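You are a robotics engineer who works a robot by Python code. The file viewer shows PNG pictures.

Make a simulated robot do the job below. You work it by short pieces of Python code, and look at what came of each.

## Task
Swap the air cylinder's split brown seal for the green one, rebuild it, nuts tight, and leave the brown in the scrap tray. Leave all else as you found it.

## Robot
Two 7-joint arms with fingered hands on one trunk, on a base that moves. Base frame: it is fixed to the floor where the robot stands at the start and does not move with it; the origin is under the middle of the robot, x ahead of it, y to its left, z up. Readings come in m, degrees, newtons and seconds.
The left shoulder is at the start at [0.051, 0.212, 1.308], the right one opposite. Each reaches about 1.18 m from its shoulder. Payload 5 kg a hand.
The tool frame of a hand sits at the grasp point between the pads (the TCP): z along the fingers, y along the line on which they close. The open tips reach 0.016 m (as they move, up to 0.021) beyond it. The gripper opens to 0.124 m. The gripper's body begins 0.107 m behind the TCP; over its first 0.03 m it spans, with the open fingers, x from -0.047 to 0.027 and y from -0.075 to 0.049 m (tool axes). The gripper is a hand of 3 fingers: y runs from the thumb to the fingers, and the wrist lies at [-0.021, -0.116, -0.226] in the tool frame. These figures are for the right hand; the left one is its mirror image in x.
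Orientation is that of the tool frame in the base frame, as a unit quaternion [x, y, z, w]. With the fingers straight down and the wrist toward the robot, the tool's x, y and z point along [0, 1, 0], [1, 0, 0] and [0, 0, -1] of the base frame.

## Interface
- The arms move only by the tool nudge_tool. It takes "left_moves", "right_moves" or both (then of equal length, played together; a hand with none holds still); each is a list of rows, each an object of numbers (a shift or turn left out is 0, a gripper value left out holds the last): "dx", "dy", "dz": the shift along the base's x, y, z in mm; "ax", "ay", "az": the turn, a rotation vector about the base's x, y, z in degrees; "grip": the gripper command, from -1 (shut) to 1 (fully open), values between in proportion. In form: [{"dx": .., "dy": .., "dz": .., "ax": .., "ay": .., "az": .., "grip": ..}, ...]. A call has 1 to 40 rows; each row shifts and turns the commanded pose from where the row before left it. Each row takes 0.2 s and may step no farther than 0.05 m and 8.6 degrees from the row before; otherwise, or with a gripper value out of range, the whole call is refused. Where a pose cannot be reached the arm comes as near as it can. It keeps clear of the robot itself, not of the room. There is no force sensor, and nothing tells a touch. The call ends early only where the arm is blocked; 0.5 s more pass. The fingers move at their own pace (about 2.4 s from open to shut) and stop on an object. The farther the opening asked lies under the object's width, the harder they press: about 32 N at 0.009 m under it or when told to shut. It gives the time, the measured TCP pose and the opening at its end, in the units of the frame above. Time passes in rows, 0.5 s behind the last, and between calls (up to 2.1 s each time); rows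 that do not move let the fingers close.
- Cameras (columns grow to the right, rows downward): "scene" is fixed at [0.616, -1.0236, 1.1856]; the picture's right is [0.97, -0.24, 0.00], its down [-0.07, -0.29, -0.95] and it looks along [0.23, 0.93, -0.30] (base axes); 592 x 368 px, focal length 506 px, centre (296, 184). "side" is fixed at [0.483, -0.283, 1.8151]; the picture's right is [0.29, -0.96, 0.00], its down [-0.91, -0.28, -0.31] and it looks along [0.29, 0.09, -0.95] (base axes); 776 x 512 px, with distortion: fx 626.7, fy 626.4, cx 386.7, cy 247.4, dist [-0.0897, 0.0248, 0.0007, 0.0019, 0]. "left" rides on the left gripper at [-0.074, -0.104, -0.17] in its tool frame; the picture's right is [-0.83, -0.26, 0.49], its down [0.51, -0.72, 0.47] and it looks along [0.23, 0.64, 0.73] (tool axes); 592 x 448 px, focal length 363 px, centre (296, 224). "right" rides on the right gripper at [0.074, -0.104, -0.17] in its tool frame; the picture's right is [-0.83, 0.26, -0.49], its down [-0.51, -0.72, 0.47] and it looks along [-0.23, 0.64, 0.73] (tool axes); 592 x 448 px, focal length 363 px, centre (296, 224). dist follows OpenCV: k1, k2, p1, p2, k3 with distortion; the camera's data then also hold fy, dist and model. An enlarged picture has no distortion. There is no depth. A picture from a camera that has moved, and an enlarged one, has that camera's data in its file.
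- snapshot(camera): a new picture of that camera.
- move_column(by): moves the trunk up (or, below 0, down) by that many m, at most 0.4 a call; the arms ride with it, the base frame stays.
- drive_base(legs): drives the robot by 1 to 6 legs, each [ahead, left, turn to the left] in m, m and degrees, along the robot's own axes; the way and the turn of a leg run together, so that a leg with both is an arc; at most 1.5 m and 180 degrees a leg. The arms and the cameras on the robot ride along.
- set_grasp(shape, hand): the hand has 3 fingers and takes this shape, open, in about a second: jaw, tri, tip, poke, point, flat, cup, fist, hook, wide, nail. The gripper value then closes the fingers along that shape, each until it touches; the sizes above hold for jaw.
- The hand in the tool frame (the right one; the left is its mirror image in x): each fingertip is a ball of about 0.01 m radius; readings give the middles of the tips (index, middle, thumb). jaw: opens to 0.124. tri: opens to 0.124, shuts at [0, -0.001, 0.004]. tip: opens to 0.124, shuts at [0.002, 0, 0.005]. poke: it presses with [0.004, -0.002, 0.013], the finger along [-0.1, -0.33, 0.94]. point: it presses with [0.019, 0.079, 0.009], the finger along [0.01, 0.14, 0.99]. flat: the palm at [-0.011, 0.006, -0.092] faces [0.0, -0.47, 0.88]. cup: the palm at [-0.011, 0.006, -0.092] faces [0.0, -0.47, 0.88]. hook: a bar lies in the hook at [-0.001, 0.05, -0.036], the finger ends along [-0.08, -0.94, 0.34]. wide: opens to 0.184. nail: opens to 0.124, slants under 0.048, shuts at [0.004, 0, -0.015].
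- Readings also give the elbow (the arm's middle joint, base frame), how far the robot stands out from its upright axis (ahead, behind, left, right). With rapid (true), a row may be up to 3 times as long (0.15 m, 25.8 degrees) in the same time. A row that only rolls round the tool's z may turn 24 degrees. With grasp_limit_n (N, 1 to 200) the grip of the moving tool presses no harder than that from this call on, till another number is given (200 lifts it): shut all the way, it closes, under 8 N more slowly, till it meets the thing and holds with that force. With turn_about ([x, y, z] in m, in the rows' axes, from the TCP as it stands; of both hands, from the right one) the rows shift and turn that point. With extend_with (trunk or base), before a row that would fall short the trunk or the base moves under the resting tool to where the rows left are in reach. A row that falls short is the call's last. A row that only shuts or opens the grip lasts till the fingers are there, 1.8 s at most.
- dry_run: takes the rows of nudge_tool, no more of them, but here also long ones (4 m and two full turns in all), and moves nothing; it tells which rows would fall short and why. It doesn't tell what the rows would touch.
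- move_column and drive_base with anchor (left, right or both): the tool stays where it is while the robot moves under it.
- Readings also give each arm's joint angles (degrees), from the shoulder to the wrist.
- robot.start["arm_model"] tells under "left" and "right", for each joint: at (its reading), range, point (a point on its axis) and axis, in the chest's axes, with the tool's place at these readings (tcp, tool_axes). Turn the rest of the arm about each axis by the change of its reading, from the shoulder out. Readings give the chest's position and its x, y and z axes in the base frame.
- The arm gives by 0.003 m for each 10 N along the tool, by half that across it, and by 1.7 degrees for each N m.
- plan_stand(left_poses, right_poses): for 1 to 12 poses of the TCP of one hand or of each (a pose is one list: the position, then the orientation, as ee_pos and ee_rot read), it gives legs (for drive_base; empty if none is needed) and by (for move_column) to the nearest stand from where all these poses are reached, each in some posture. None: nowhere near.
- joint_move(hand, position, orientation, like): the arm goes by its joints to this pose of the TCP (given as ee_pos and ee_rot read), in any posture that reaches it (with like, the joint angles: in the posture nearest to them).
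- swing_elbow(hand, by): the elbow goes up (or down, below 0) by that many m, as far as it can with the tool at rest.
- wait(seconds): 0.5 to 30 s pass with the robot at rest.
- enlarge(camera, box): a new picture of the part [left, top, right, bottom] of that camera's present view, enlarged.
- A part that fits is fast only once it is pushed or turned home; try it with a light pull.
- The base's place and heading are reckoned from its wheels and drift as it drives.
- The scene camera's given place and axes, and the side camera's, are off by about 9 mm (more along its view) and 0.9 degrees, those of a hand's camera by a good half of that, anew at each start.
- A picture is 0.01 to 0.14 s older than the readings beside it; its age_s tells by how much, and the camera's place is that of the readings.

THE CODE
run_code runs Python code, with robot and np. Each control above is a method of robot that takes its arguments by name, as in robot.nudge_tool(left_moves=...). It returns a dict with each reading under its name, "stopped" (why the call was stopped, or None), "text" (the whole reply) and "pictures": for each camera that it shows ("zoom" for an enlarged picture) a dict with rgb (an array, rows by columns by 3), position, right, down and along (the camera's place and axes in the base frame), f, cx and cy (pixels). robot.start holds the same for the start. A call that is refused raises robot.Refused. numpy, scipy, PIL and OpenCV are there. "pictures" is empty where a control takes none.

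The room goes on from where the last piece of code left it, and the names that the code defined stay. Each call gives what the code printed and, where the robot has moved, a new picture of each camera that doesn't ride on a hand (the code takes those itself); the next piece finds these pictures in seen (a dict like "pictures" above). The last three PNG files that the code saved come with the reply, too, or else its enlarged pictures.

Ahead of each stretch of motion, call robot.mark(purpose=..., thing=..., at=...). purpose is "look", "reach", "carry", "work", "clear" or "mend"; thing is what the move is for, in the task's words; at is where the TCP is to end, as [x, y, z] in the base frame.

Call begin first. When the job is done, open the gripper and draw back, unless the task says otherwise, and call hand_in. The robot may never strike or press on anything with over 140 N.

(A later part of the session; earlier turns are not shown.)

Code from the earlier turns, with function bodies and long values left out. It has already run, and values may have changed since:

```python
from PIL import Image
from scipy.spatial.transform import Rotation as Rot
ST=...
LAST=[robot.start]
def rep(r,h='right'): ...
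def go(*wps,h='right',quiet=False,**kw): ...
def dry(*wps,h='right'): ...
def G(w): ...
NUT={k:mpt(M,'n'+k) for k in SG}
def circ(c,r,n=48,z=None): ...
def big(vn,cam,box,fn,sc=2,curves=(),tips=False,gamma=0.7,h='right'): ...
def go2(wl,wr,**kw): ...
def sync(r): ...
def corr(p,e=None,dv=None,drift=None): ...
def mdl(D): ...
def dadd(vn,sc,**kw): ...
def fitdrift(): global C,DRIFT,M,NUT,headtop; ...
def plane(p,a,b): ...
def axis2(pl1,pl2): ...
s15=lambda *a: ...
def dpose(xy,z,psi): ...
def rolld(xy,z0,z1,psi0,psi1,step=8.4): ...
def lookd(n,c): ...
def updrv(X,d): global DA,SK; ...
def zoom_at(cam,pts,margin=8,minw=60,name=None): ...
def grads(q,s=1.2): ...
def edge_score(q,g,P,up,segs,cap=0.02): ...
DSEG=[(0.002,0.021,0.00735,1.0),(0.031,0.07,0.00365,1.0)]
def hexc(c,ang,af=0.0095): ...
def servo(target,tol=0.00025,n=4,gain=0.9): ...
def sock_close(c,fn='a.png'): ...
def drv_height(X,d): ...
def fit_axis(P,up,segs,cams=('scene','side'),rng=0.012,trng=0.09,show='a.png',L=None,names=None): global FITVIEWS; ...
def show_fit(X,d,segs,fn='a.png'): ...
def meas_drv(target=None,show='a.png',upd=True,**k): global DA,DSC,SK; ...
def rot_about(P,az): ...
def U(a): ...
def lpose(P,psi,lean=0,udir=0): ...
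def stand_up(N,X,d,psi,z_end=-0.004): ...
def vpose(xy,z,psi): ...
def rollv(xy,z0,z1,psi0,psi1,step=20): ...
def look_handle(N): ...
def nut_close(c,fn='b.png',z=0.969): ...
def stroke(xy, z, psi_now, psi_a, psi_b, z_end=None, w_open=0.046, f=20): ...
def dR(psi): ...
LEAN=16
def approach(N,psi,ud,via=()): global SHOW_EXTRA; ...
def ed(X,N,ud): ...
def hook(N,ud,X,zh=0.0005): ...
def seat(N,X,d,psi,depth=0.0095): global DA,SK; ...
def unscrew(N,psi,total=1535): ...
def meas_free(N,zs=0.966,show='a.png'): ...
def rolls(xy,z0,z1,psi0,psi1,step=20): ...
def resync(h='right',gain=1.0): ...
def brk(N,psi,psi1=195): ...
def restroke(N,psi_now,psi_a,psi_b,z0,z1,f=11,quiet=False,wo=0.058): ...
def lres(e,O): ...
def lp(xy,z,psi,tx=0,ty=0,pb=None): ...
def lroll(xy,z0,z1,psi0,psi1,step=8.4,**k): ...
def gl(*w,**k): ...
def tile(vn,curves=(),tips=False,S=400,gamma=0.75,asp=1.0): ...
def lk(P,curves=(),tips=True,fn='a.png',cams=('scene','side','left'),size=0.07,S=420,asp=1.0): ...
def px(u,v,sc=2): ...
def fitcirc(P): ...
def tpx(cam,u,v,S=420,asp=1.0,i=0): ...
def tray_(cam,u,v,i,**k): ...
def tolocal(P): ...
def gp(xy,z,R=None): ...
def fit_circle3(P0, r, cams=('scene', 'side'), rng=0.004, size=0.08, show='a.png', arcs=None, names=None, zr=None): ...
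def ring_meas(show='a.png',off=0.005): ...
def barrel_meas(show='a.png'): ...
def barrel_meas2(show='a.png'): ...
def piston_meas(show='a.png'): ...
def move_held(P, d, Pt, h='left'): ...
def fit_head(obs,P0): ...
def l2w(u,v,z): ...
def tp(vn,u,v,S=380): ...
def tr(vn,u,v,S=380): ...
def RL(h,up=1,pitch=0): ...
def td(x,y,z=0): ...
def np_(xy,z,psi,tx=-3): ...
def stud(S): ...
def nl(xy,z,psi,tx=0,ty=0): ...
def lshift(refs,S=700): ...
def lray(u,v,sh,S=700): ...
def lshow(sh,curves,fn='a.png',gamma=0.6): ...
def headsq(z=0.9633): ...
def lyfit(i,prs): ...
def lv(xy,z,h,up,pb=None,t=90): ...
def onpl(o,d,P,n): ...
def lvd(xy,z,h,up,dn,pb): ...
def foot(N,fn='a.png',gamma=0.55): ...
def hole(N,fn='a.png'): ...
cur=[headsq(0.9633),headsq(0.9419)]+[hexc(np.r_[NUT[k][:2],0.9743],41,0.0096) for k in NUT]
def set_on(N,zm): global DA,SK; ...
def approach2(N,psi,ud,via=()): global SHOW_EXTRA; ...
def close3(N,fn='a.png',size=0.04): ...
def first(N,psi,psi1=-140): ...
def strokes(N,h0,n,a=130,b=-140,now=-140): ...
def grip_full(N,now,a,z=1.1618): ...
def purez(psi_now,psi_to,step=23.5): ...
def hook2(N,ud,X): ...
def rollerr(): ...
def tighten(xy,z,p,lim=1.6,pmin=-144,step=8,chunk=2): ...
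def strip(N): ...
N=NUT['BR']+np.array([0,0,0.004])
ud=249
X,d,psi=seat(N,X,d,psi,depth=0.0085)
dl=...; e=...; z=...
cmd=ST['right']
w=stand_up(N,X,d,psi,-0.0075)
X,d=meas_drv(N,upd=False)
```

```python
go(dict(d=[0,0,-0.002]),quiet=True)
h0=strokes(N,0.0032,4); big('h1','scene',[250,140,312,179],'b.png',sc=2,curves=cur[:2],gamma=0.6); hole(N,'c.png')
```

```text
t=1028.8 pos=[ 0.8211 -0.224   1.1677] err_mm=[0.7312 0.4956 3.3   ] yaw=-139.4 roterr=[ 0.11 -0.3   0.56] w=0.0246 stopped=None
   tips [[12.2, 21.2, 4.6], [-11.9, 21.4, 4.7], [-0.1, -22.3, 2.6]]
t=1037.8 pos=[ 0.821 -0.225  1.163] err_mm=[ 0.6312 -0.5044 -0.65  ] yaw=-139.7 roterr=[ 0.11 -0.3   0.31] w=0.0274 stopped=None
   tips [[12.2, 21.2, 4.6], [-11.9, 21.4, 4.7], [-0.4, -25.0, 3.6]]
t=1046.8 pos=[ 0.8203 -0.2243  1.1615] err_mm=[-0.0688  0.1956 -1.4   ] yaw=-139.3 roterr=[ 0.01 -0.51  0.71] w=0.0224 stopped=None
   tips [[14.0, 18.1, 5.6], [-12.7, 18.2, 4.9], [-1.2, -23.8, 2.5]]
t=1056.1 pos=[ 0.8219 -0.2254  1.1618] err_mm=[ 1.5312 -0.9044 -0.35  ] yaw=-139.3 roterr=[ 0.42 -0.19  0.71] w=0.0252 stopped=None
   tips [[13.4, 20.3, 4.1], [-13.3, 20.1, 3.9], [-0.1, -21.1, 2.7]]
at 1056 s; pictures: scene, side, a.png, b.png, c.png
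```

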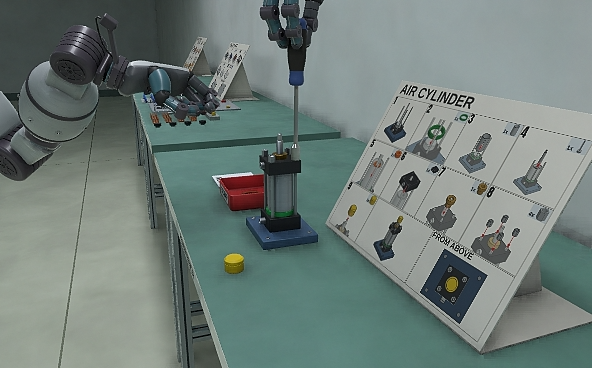

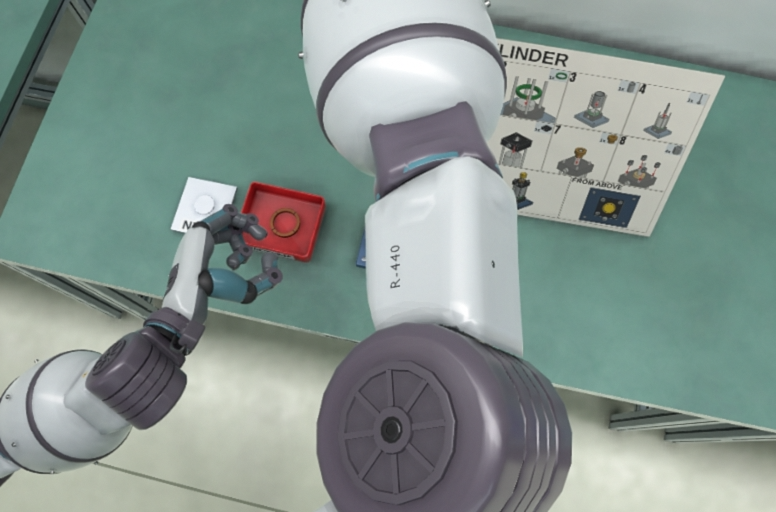

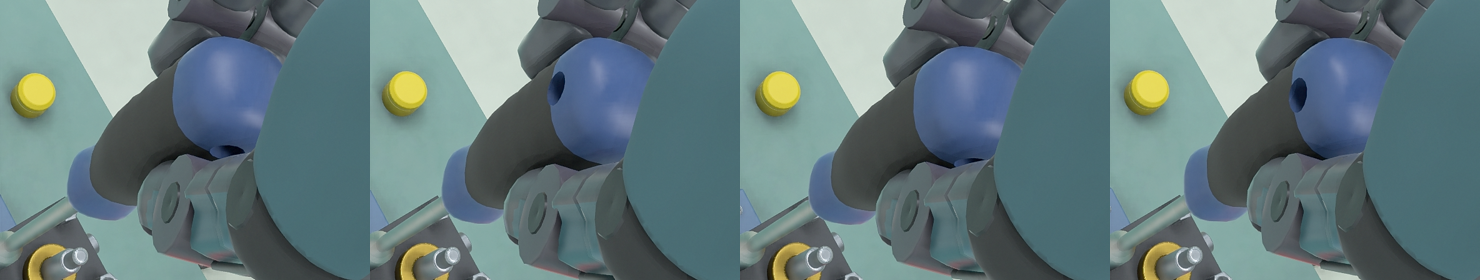

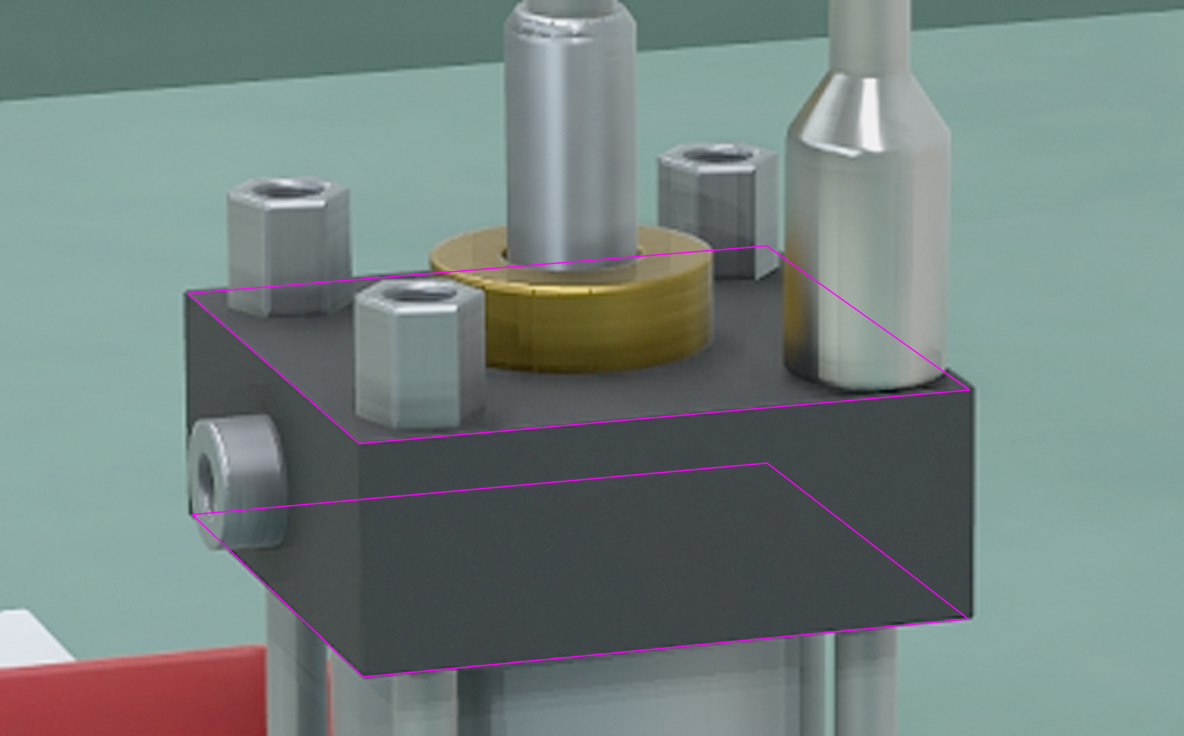

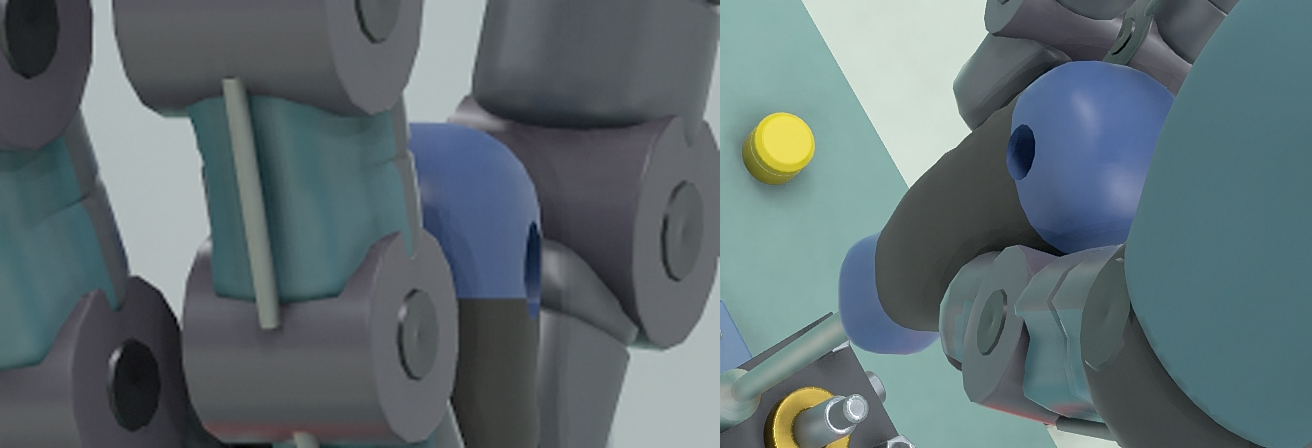

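```python
xy=N[:2]+[-0.0005,0.0005]
dry(*rolls(xy,1.1618,1.1618,-140,156,23.5))
```

```text
every row is in reach
right fingertips at the last pose, as now bent (base frame): [[0.797, -0.23, 1.158], [0.808, -0.206, 1.158], [0.84, -0.234, 1.159]]
at 1056 s; pictures: scene, side
```

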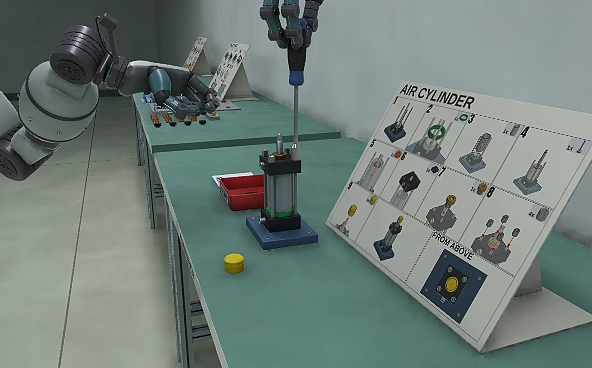

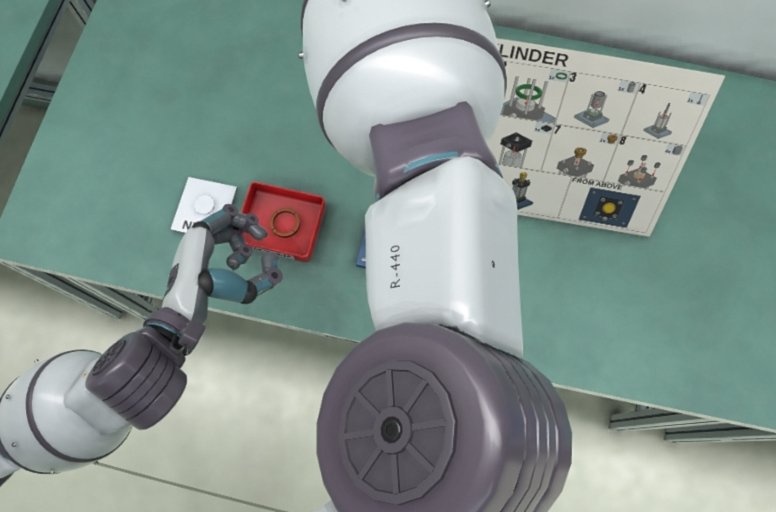

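```python
xy=grip_full(N,-140,156); z=1.1618+0.003
go(dict(d=[0,0,0.003]),*rollv(xy,z,z,156,117,13),*rollv(xy,z,z,117,17,20),*rollv(xy,z,z,17,-31,12))
big('h1','scene',[250,140,312,179],'b.png',sc=2,curves=cur[:2],gamma=0.6); hole(N)
```

```text
t=1064.0 pos=[ 0.819  -0.225   1.1608] err_mm=[-1.2752  1.1142 -1.    ] yaw=156.6 roterr=[-0.41  0.    0.59] w=0.0183 stopped=None
   tips [[11.9, 16.6, 5.1], [-12.0, 16.9, 3.8], [-0.1, -21.1, 2.7]]
t=1067.3 pos=[ 0.8179 -0.2234  1.1626] err_mm=[ 0.0043  0.8003 -2.2   ] yaw=-30.2 roterr=[ 0.37 -0.19  0.84] w=0.013 stopped=None
   tips [[13.3, 13.0, 3.9], [-9.5, 17.5, 4.9], [-2.9, -19.3, 3.3]]
at 1067 s; pictures: scene, side, b.png, a.png
```

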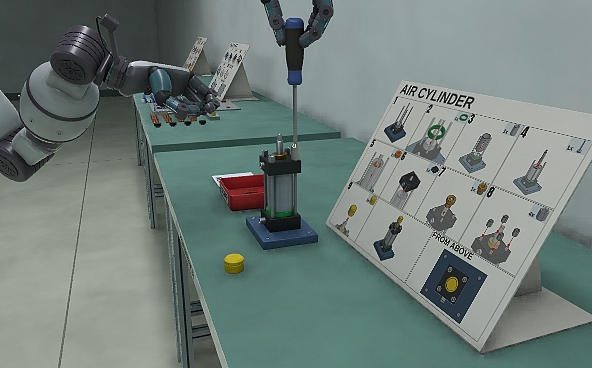

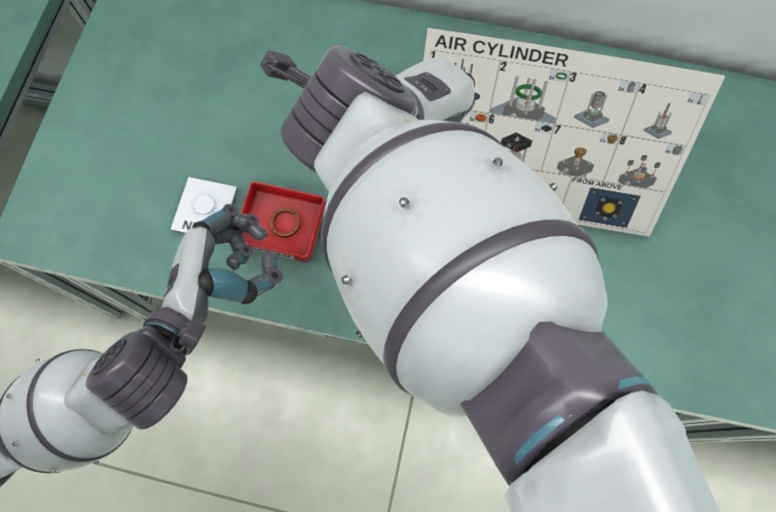

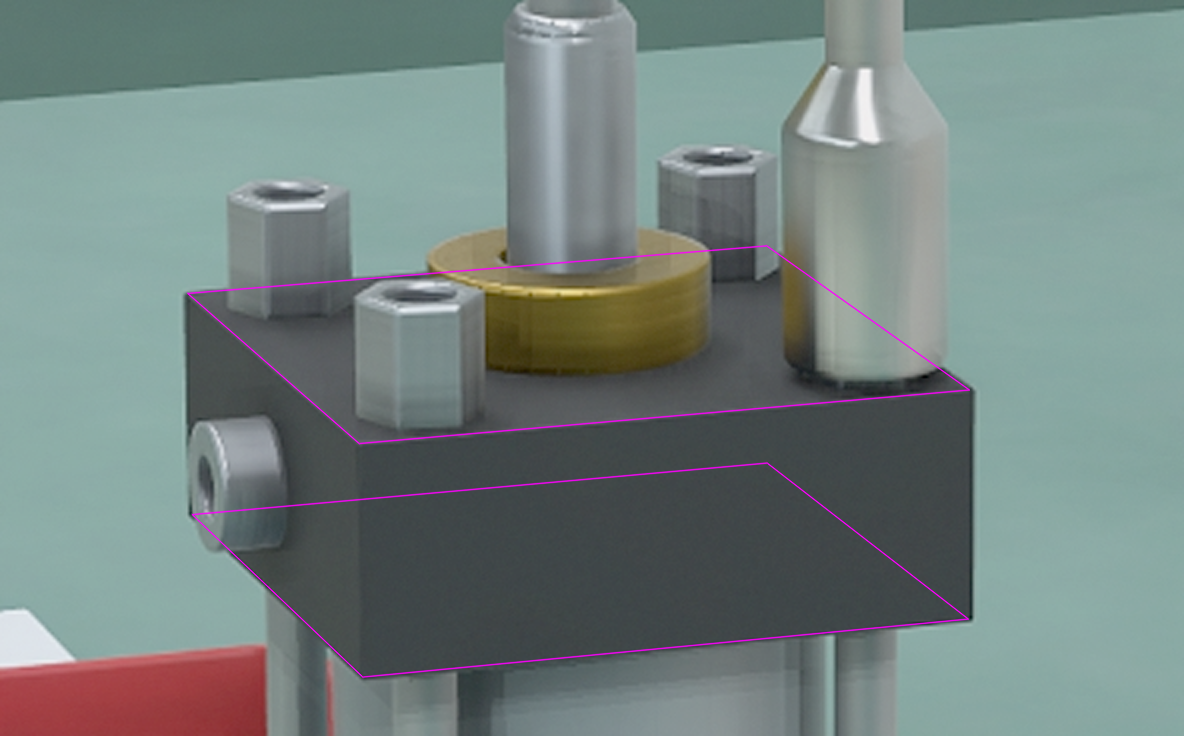

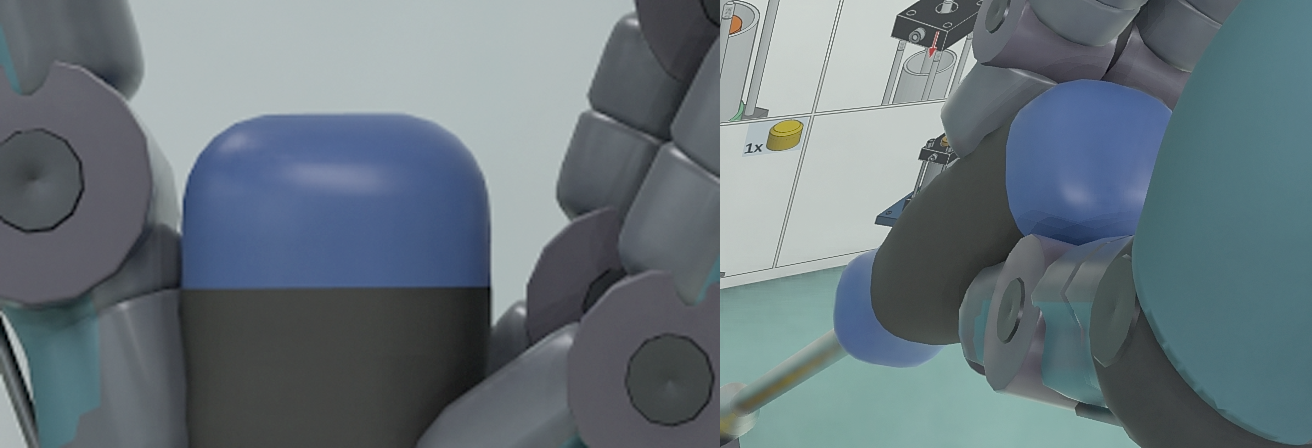

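```python
def tighten(xy,z,p,lim=1.6,pmin=-144,step=8,chunk=2):
    while p>pmin+1:
        p1=max(pmin,p-step*chunk); r=go(*rollv(xy,z,z,p,p1,step)); p=p1
        R=Rot.from_quat(r['right_ee_rot']); e=(R*ST['right']['R'].inv()).as_rotvec(degrees=True)[2]
        if e>lim or r['stopped'] or not 0.010<r['right_grip_width']<0.026: break
    return p
z=z+0.0015
go(*rollv(xy,z-0.0015,z,-31,-79,8))
p=tighten(xy,z,-79,lim=1.9,pmin=-144,step=8,chunk=2); print(p)
big('h1','scene',[250,140,312,179],'b.png',sc=2,curves=cur[:2],gamma=0.6); hole(N)
```

```text
t=1068.9 pos=[ 0.8177 -0.2248  1.1651] err_mm=[-1.3352 -1.0997 -1.2   ] yaw=-77.9 roterr=[-0.13  0.1   1.06] w=0.0127 stopped=None
   tips [[14.9, 14.1, 4.8], [-13.4, 17.1, 5.4], [0.0, -19.3, 3.2]]
t=1069.8 pos=[ 0.8184 -0.2238  1.1641] err_mm=[-1.0565 -0.0381 -2.2   ] yaw=-93.8 roterr=[ 0.11 -0.01  1.22] w=0.0131 stopped=None
   tips [[14.9, 14.1, 4.8], [-14.3, 17.1, 4.7], [-0.3, -18.6, 2.9]]
t=1070.7 pos=[ 0.8188 -0.2237  1.1638] err_mm=[-1.0445  0.2371 -2.5   ] yaw=-109.3 roterr=[ 0.09 -0.13  1.66] w=0.0132 stopped=None
   tips [[14.0, 13.3, 4.9], [-15.2, 18.1, 5.2], [-4.9, -17.9, 1.7]]
t=1071.6 pos=[ 0.8208 -0.2251  1.164 ] err_mm=[ 0.6308 -0.8874 -2.3   ] yaw=-125.4 roterr=[-0.29 -0.14  1.62] w=0.0129 stopped=None
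   tips [[14.0, 13.3, 4.9], [-15.0, 16.4, 4.5], [-3.8, -18.7, 3.0]]
t=1072.5 pos=[ 0.8194 -0.2229  1.163 ] err_mm=[-1.0054  1.6669 -3.3   ] yaw=-141.6 roterr=[-0.15  0.46  1.41] w=0.0127 stopped=None
   tips [[16.1, 13.6, 4.8], [-14.2, 18.0, 5.5], [-5.2, -15.7, 2.3]]
-143
at 1072 s; pictures: scene, side, b.png, a.png
```

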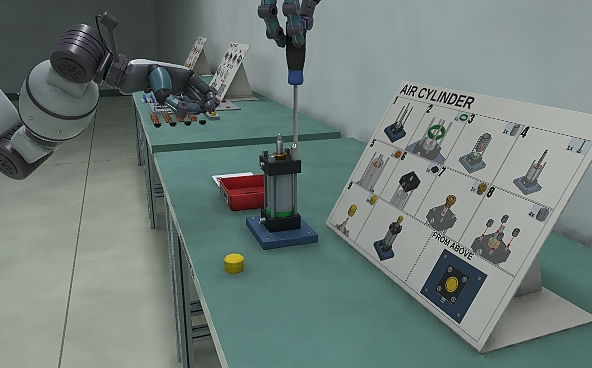

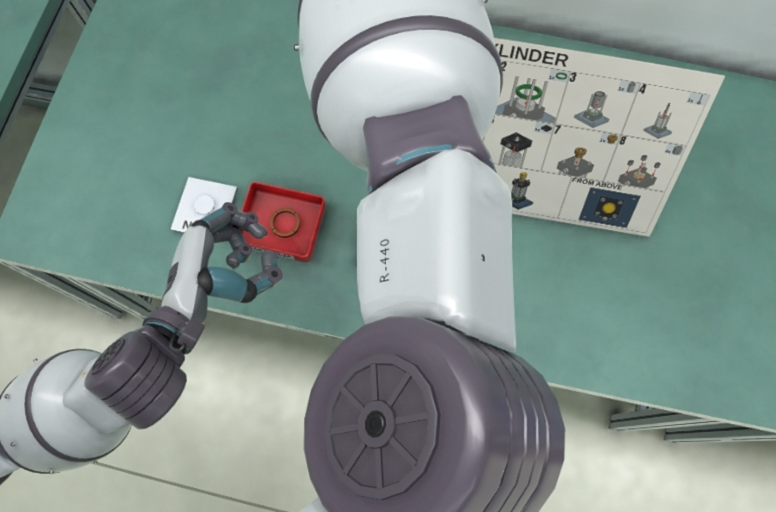

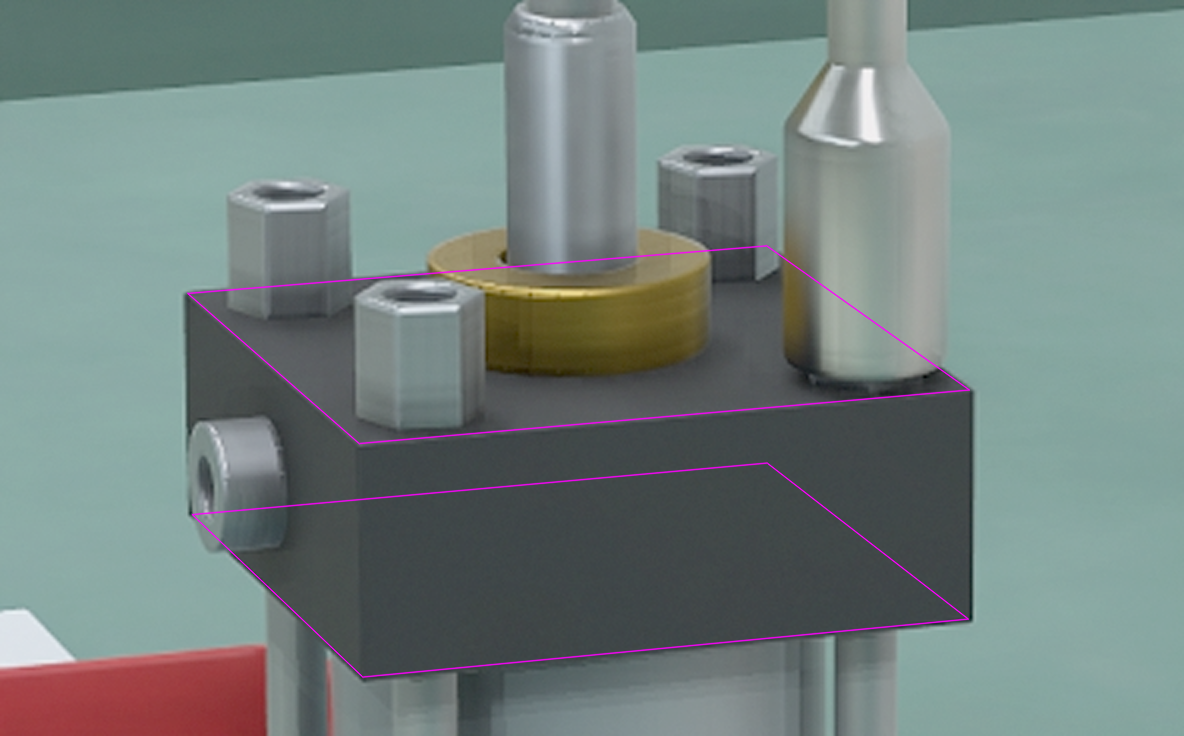

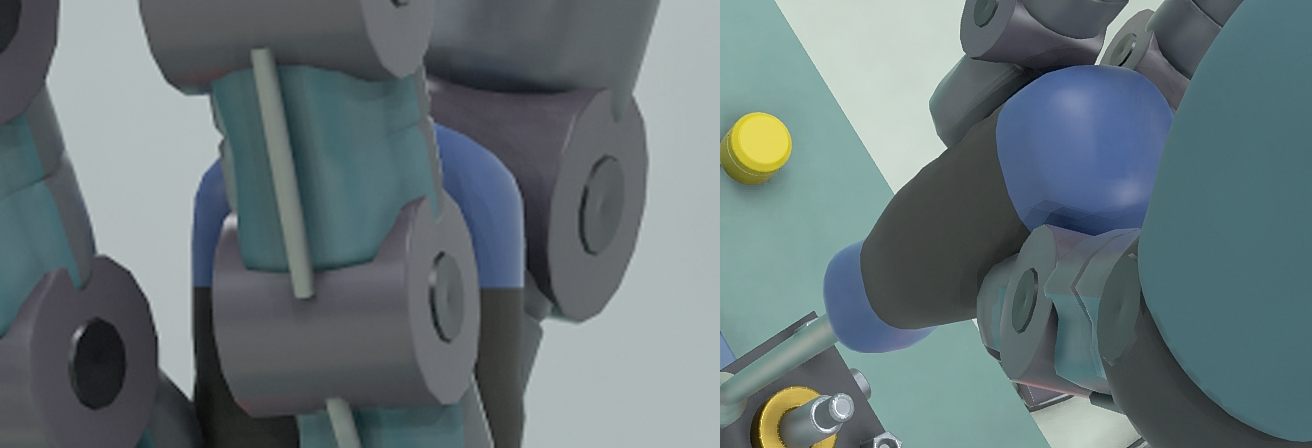

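```python
xy=grip_full(N,-143,155); z=1.1618+0.004
go(dict(d=[0,0,0.004]),*rollv(xy,z,z,155,125,7.5))
ims=[strip(N)]; p=125
for k in range(2):
    r=go(*rollv(xy,z,z,p,p-12,6)); p-=12; ims.append(strip(N))
    e=(Rot.from_quat(r['right_ee_rot'])*ST['right']['R'].inv()).as_rotvec(degrees=True)[2]
    if e>1.95: break
Image.fromarray(np.vstack(ims)).save('b.png'); hole(N); print(p)
```

```text
t=1080.5 pos=[ 0.8207 -0.2274  1.1637] err_mm=[ 0.4404 -1.2642  1.9   ] yaw=155.5 roterr=[-0.17 -0.38  0.5 ] w=0.0239 stopped=None
   tips [[12.6, 22.1, 5.2], [-13.4, 22.2, 3.9], [1.0, -22.0, 3.2]]
t=1082.1 pos=[ 0.8196 -0.2273  1.1657] err_mm=[-0.0415 -0.6692 -0.1   ] yaw=126.2 roterr=[-0.1   0.33  1.22] w=0.0212 stopped=None
   tips [[14.0, 18.9, 4.1], [-12.4, 22.8, 4.8], [-8.2, -21.2, 1.9]]
t=1083.0 pos=[ 0.8191 -0.2285  1.1645] err_mm=[-0.2368 -1.772  -1.3   ] yaw=114.7 roterr=[-0.38  0.16  1.71] w=0.021 stopped=None
   tips [[12.2, 17.9, 4.2], [-12.2, 23.4, 4.5], [-7.4, -20.7, 2.4]]
t=1084.1 pos=[ 0.8182 -0.2281  1.1658] err_mm=[-0.8186 -1.3403  0.    ] yaw=103.0 roterr=[-0.7   0.05  1.97] w=0.021 stopped=None
   tips [[12.2, 17.9, 4.2], [-11.6, 22.8, 4.7], [-5.4, -20.4, 3.6]]
101
at 1084 s; pictures: scene, side, b.png, a.png
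```

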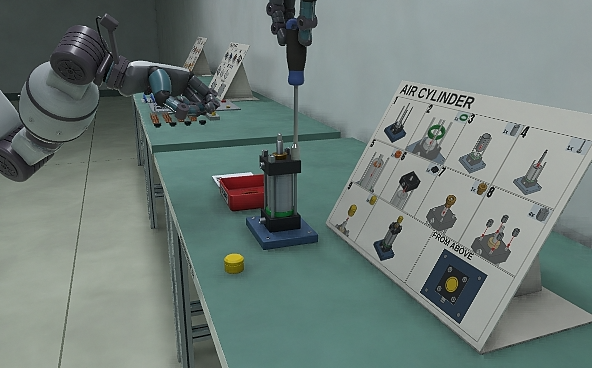

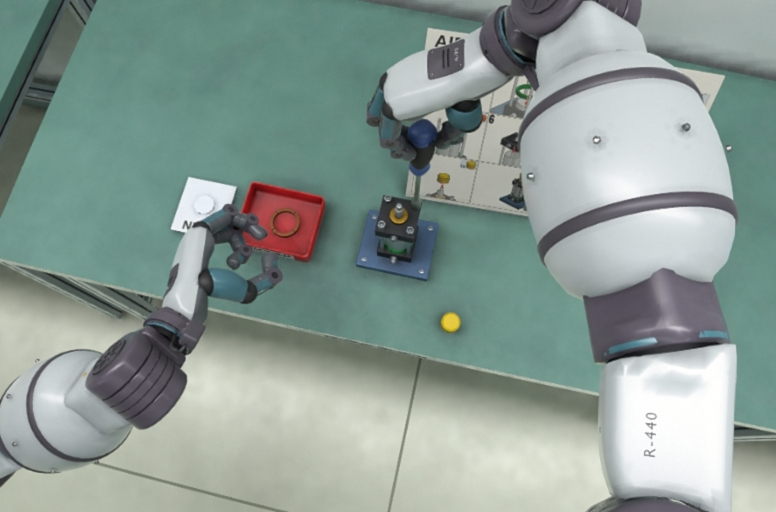

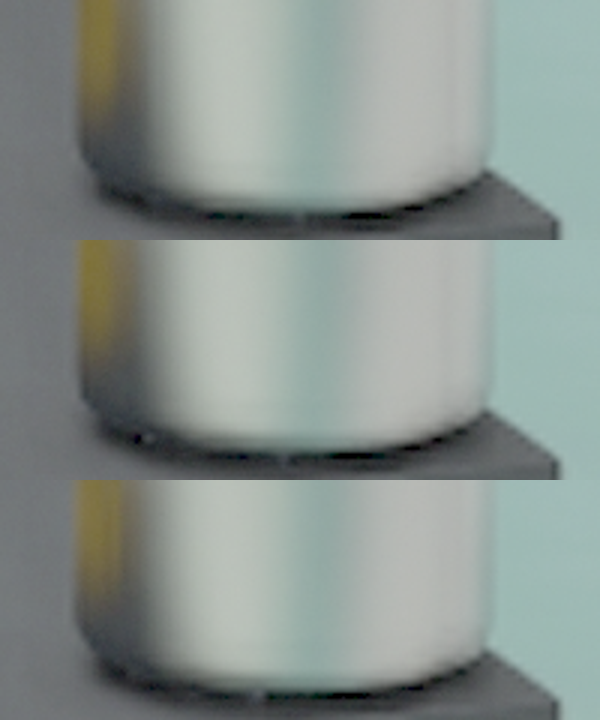

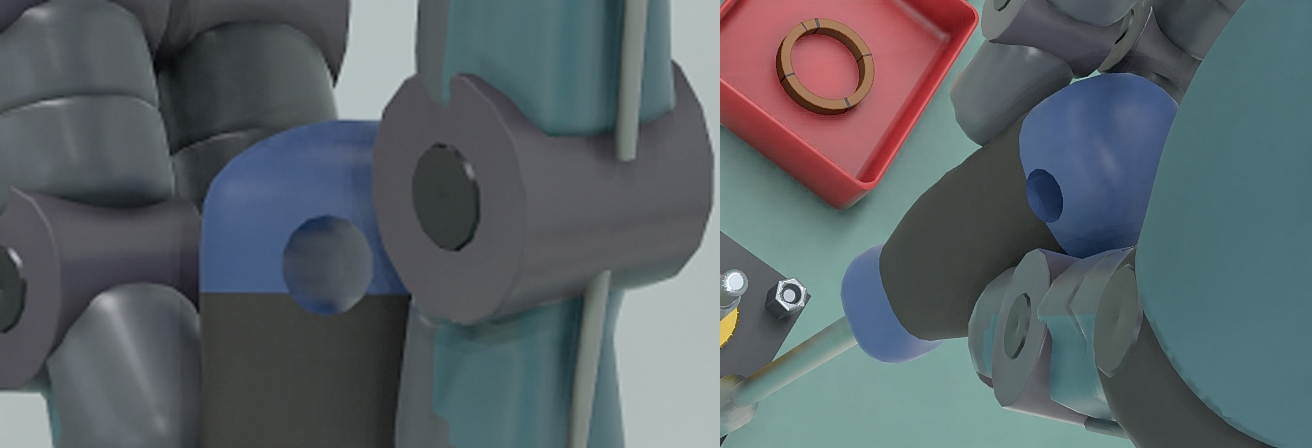

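```python
resync(gain=0.7); NBR=N.copy(); xy=NBR[:2]+[-0.0005,0.0005]
go(dict(g=G(0.056)),*rolls(xy,1.1618,1.1618,101,153,18),dict(g=-1),dict(n=1),grasp_limit_n=14)
set_on(NBR,0.9633); hole(NBR,'b.png')
N=NUT['FR'].copy(); psi=148.7; ud=268.7
via=[dict(d=[0,0,0.016],n=2),dict(**lpose(np.r_[NBR[:2]+[-0.012,-0.006],0.987],152,5,ud))]
dry(*via,dict(**lpose(N+U(ud)*0.004+[0,0,0.013],psi,LEAN,ud),w=8.4),dict(**lpose(N+U(ud)*0.004+[0,0,0.005],psi,LEAN,ud),n=2))
```

```text
t=1088.8 pos=[ 0.8202 -0.2249  1.1636] err_mm=[-0.0272  1.2783  1.8   ] yaw=153.4 roterr=[-0.33 -0.34  0.44] w=0.0247 stopped=None
   tips [[12.0, 22.5, 5.1], [-11.6, 21.4, 3.6], [-0.1, -23.3, 3.0]]
every row is in reach
right fingertips at the last pose, as now bent (base frame): [[0.753, -0.286, 1.168], [0.766, -0.267, 1.174], [0.798, -0.299, 1.167]]
at 1089 s; pictures: scene, side, b.png
```

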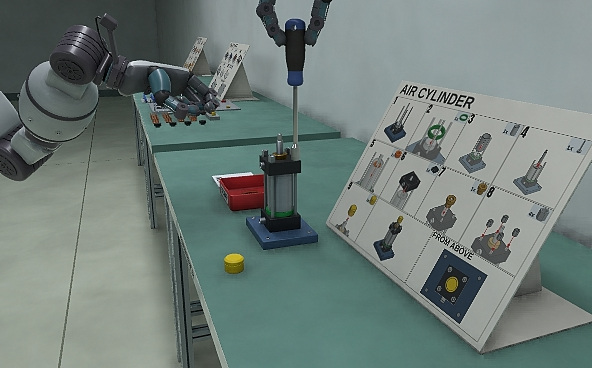

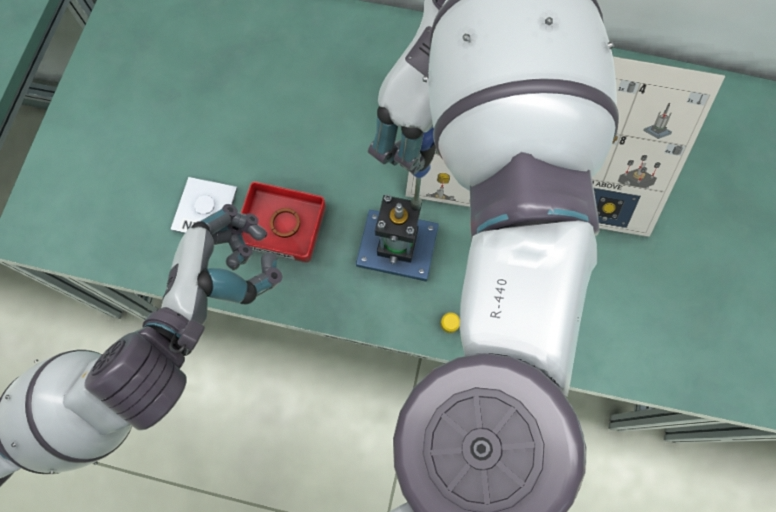

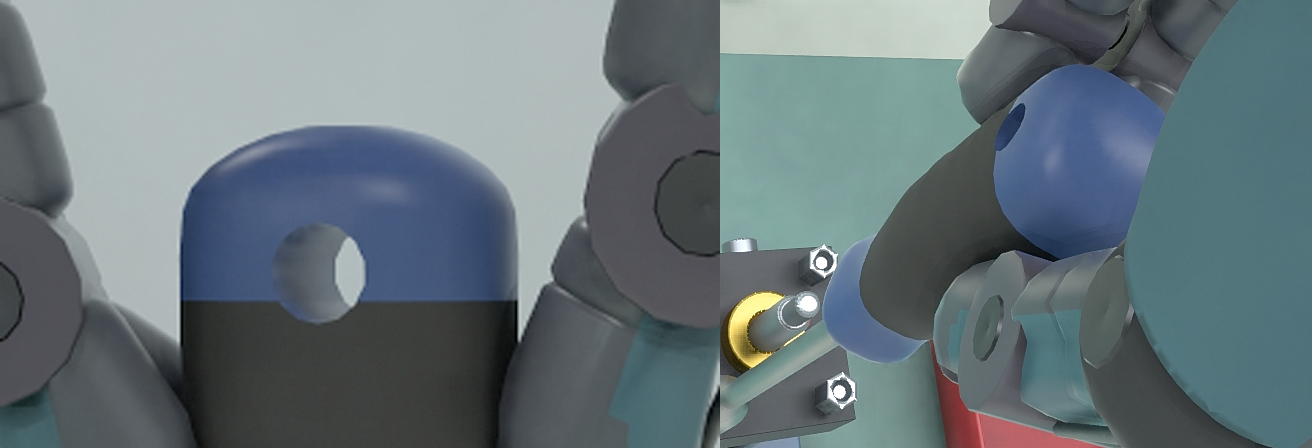

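```python
robot.mark(purpose='reach',thing='front-right nut',at=[0.777,-0.288,1.171])
SHOW_EXTRA=[circ(N,0.0048)]
go(*via,dict(**lpose(N+U(ud)*0.004+[0,0,0.012],psi,LEAN,ud),w=8.4),dict(**lpose(N+U(ud)*0.003+[0,0,0.005],psi,LEAN,ud),n=2),dict(n=1))
X,d=meas_drv(N); print('e,delta,z',np.round(ed(X,N,ud),2))
big('h1','scene',[250,140,312,179],'b.png',sc=2,curves=cur[:2],gamma=0.6)
```

```text
t=1090.7 pos=[ 0.7775 -0.288   1.1741] err_mm=[ 0.3163 -0.4084  4.1514] yaw=150.2 roterr=[-0.47 -0.35  0.54] w=0.0243 stopped=None
   tips [[12.0, 22.5, 5.1], [-12.2, 22.1, 5.1], [-0.1, -23.3, 3.0]]
socket [ 0.7807 -0.2348  0.9795] lean [ -0.59 -14.77] score [4.57, 4.84] off mm [ 2.85 -5.43  5.26]
e,delta,z [5.37 2.97 5.26]
at 1091 s; pictures: scene, side, a.png, b.png
```

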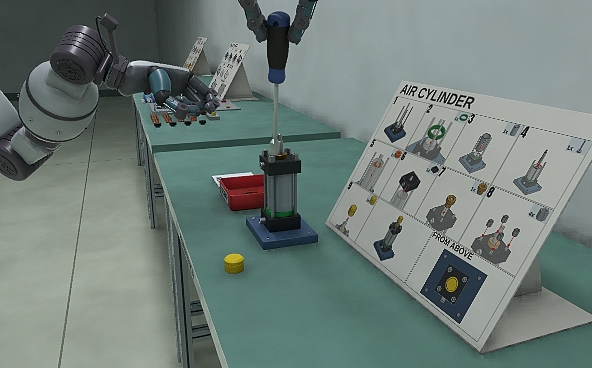

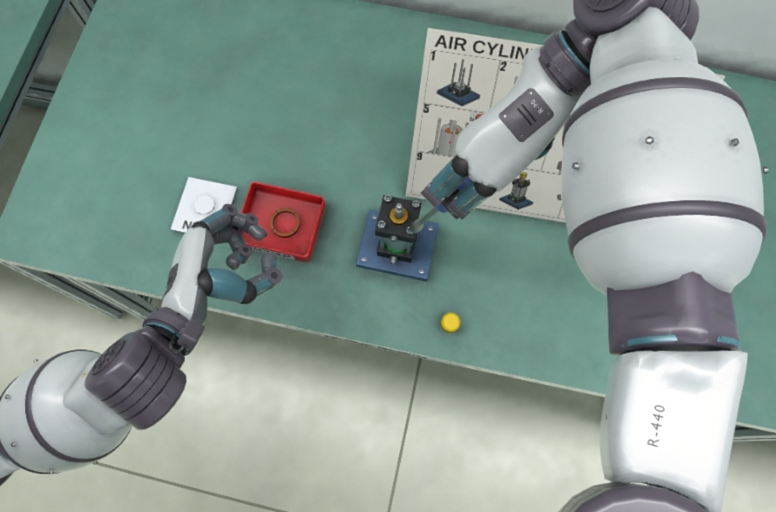

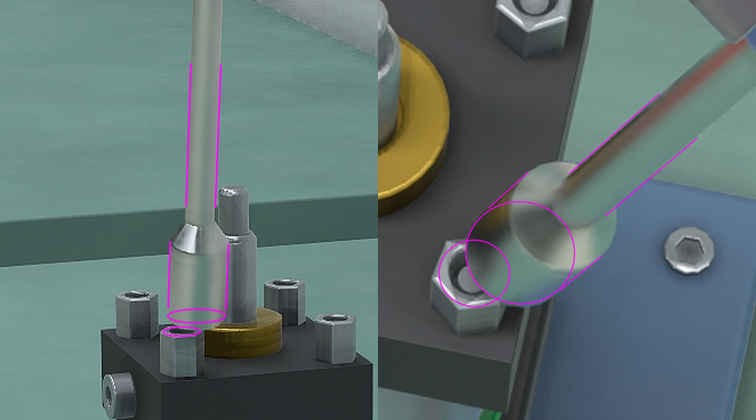

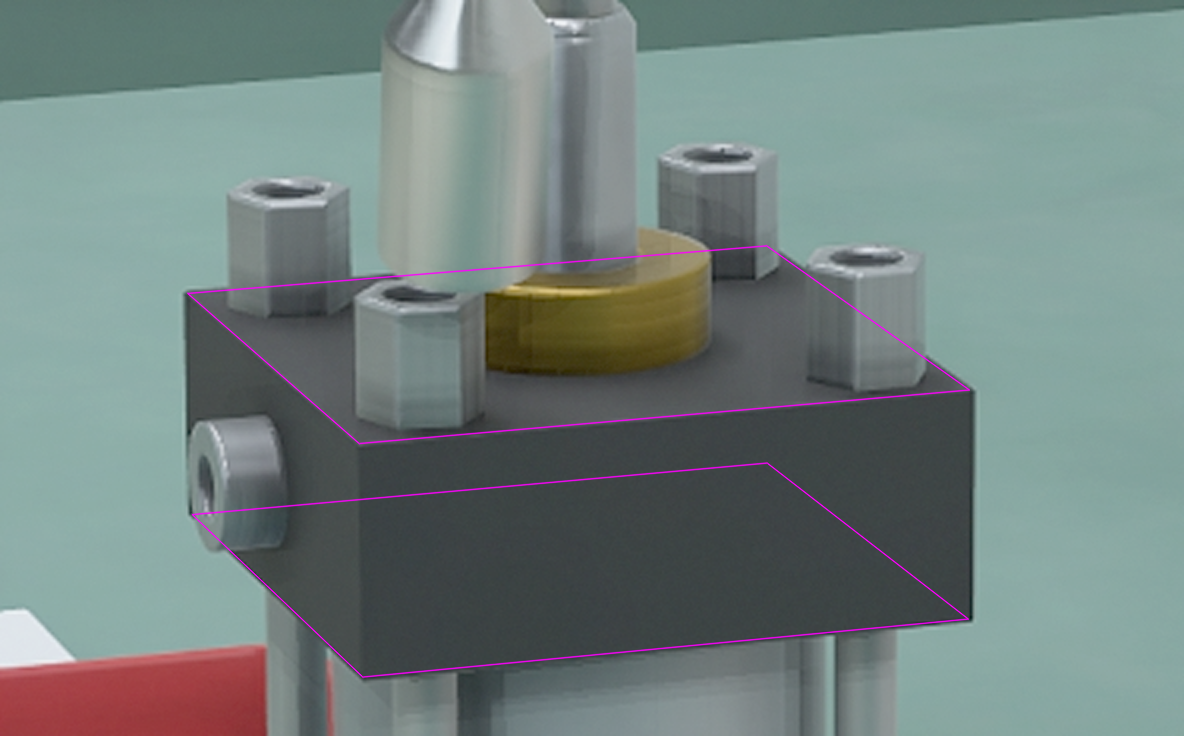

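```python
robot.mark(purpose='work',thing='front-right nut',at=[float(N[0]),float(N[1]),1.163])
def mz():
    global X,d
    X,d=meas_drv(N,upd=False,show=None); v=ed(X,N,ud); print('  e,dl,z',np.round(v,2)); return v
def hook3():
    e,dl,z=ed(X,N,ud)
    go(dict(d=U(ud)*(3.0-e)/1000-U(ud+90)*dl/1000+[0,0,(2.3-z)/1000],n=3),quiet=True); e,dl,z=mz()
    if not(abs(dl)<1.6 and 1.5<e<4.8 and min(DSC)>3.8): return False
    go(dict(d=-U(ud+90)*dl/1000),dict(d=[0,0,-(z+0.6)/1000],n=2),quiet=True); e,dl,z=mz()
    if not(abs(dl)<1.2 and z<0.4 and min(DSC)>3.8): return False
    go(dict(d=-U(ud)*0.001-U(ud+90)*dl/1000+[0,0,0.0004]),dict(d=-U(ud)*(e-0.35)/1000,n=2),quiet=True); e,dl,z=mz()
    if not(e<0.7 and abs(dl)<0.8 and z<0.4): return False
    go(dict(d=[0,0,-0.0025],n=2),quiet=True); e,dl,z=mz(); return True
ok=hook3(); print(ok); rep(LAST[0]); show_fit(X,d,DSEG); foot(N,'b.png')
```

```text
socket [ 0.7775 -0.2315  0.9757] lean [ -0.62 -14.89] score [5.37, 5.28] off mm [-0.38 -2.09  1.4 ]
  e,dl,z [ 2.1  -0.33  1.4 ]
socket [ 0.7778 -0.2314  0.9739] lean [ -0.57 -15.17] score [5.52, 5.29] off mm [-0.07 -2.01 -0.37]
  e,dl,z [ 2.02 -0.03 -0.37]
socket [ 0.776  -0.2319  0.9745] lean [ -0.26 -14.32] score [4.99, 5.51] off mm [-1.82 -2.47  0.21]
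  e,dl,z [ 2.51 -1.76  0.21]
False
t=1093.7 pos=[ 0.7748 -0.2823  1.1693] err_mm=[0.1144 0.2027 3.9098] yaw=150.3 roterr=[-0.43 -0.46  0.62] w=0.0249 stopped=None
   tips [[13.0, 22.5, 4.6], [-11.8, 21.4, 4.0], [-0.1, -23.3, 3.0]]
at 1094 s; pictures: scene, side, a.png, b.png
```

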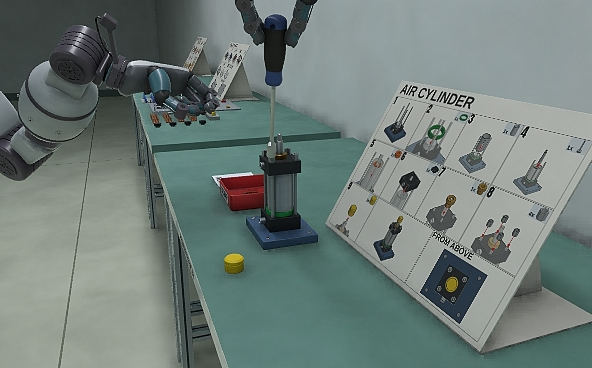

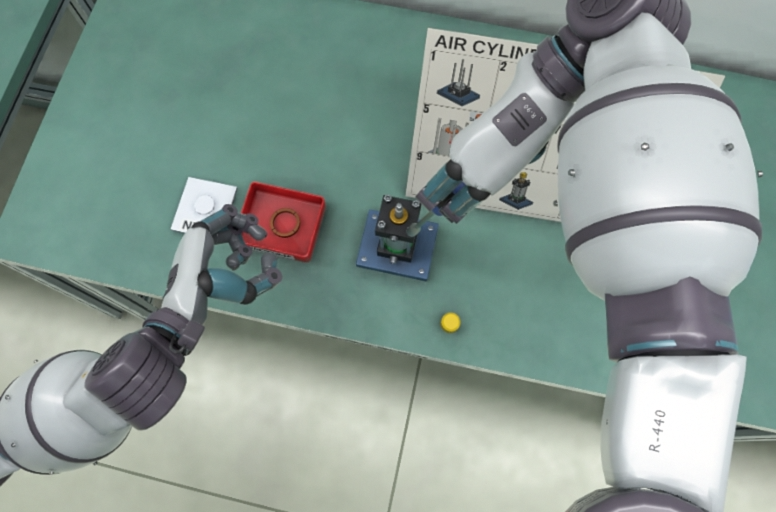

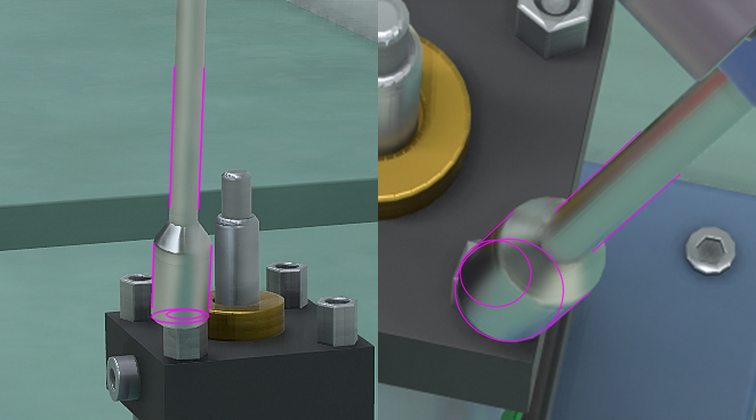

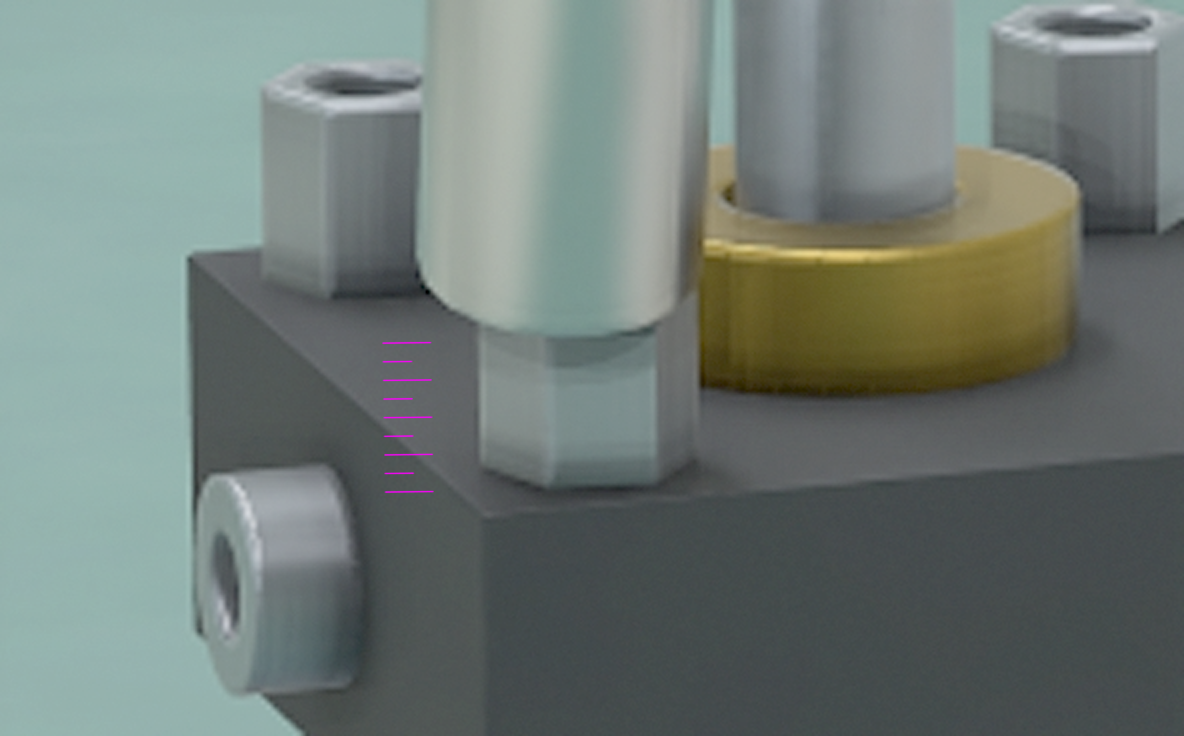

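```python
go(dict(d=[0,0,0.0009]+U(ud)*0.0004,n=2),quiet=True); e,dl,z=mz(); rep(LAST[0]); show_fit(X,d,DSEG)
```

```text
socket [ 0.776  -0.232   0.9746] lean [ -0.26 -14.32] score [5.01, 5.52] off mm [-1.86 -2.6   0.36]
  e,dl,z [ 2.64 -1.8   0.36]
t=1094.2 pos=[ 0.775  -0.2824  1.1697] err_mm=[0.3235 0.5026 3.4098] yaw=150.3 roterr=[-0.43 -0.46  0.62] w=0.0249 stopped=None
   tips [[13.0, 22.5, 4.6], [-11.8, 21.4, 4.0], [-0.1, -23.3, 3.0]]
at 1094 s; pictures: scene, side, a.png
```

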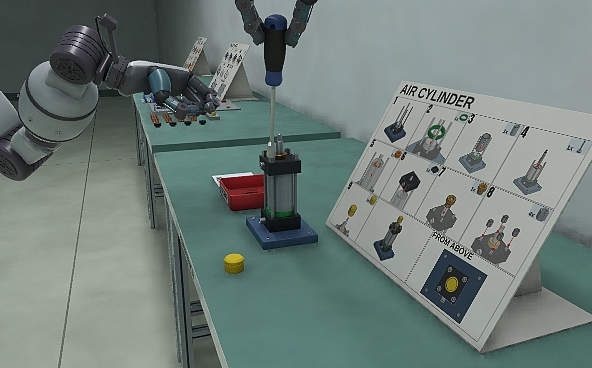

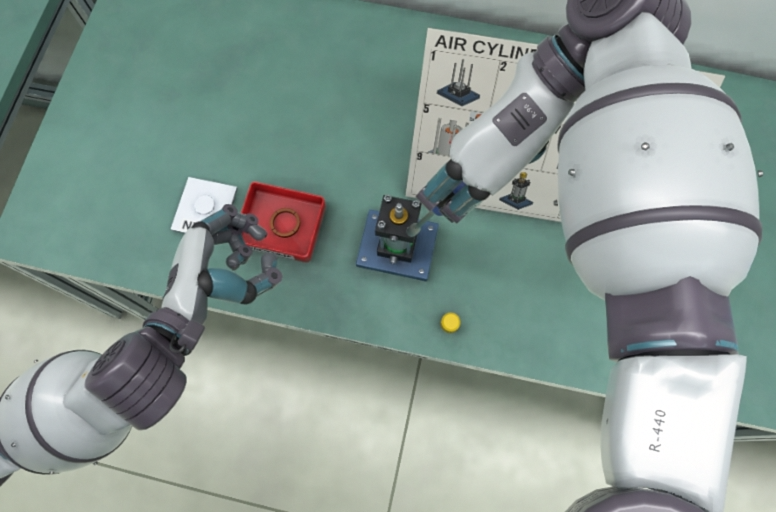

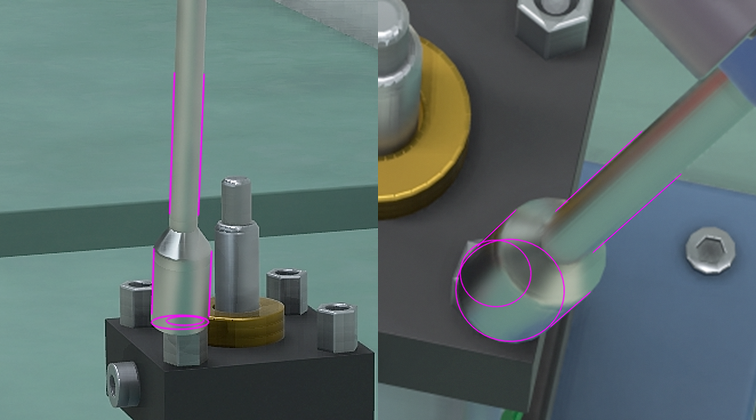

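```python
go(dict(d=U(ud+90)*0.002,n=2),dict(d=-U(ud)*0.0028,n=2),quiet=True); e,dl,z=mz()
if e<0.7 and abs(dl)<0.8 and z<0.8:
    go(dict(d=[0,0,-0.003],n=2),quiet=True); e,dl,z=mz()
rep(LAST[0]); show_fit(X,d,DSEG)
```

```text
socket [ 0.7765 -0.2312  0.9747] lean [  0.08 -13.86] score [4.99, 5.44] off mm [-1.34 -1.81  0.44]
  e,dl,z [ 1.84 -1.3   0.44]
t=1095.3 pos=[ 0.777 -0.281  1.17 ] err_mm=[ 0.2604 -0.8513  3.7098] yaw=150.3 roterr=[-0.43 -0.46  0.62] w=0.0249 stopped=None
   tips [[13.0, 22.5, 4.6], [-11.8, 21.4, 4.0], [-0.1, -23.3, 3.0]]
at 1095 s; pictures: scene, side, a.png
```

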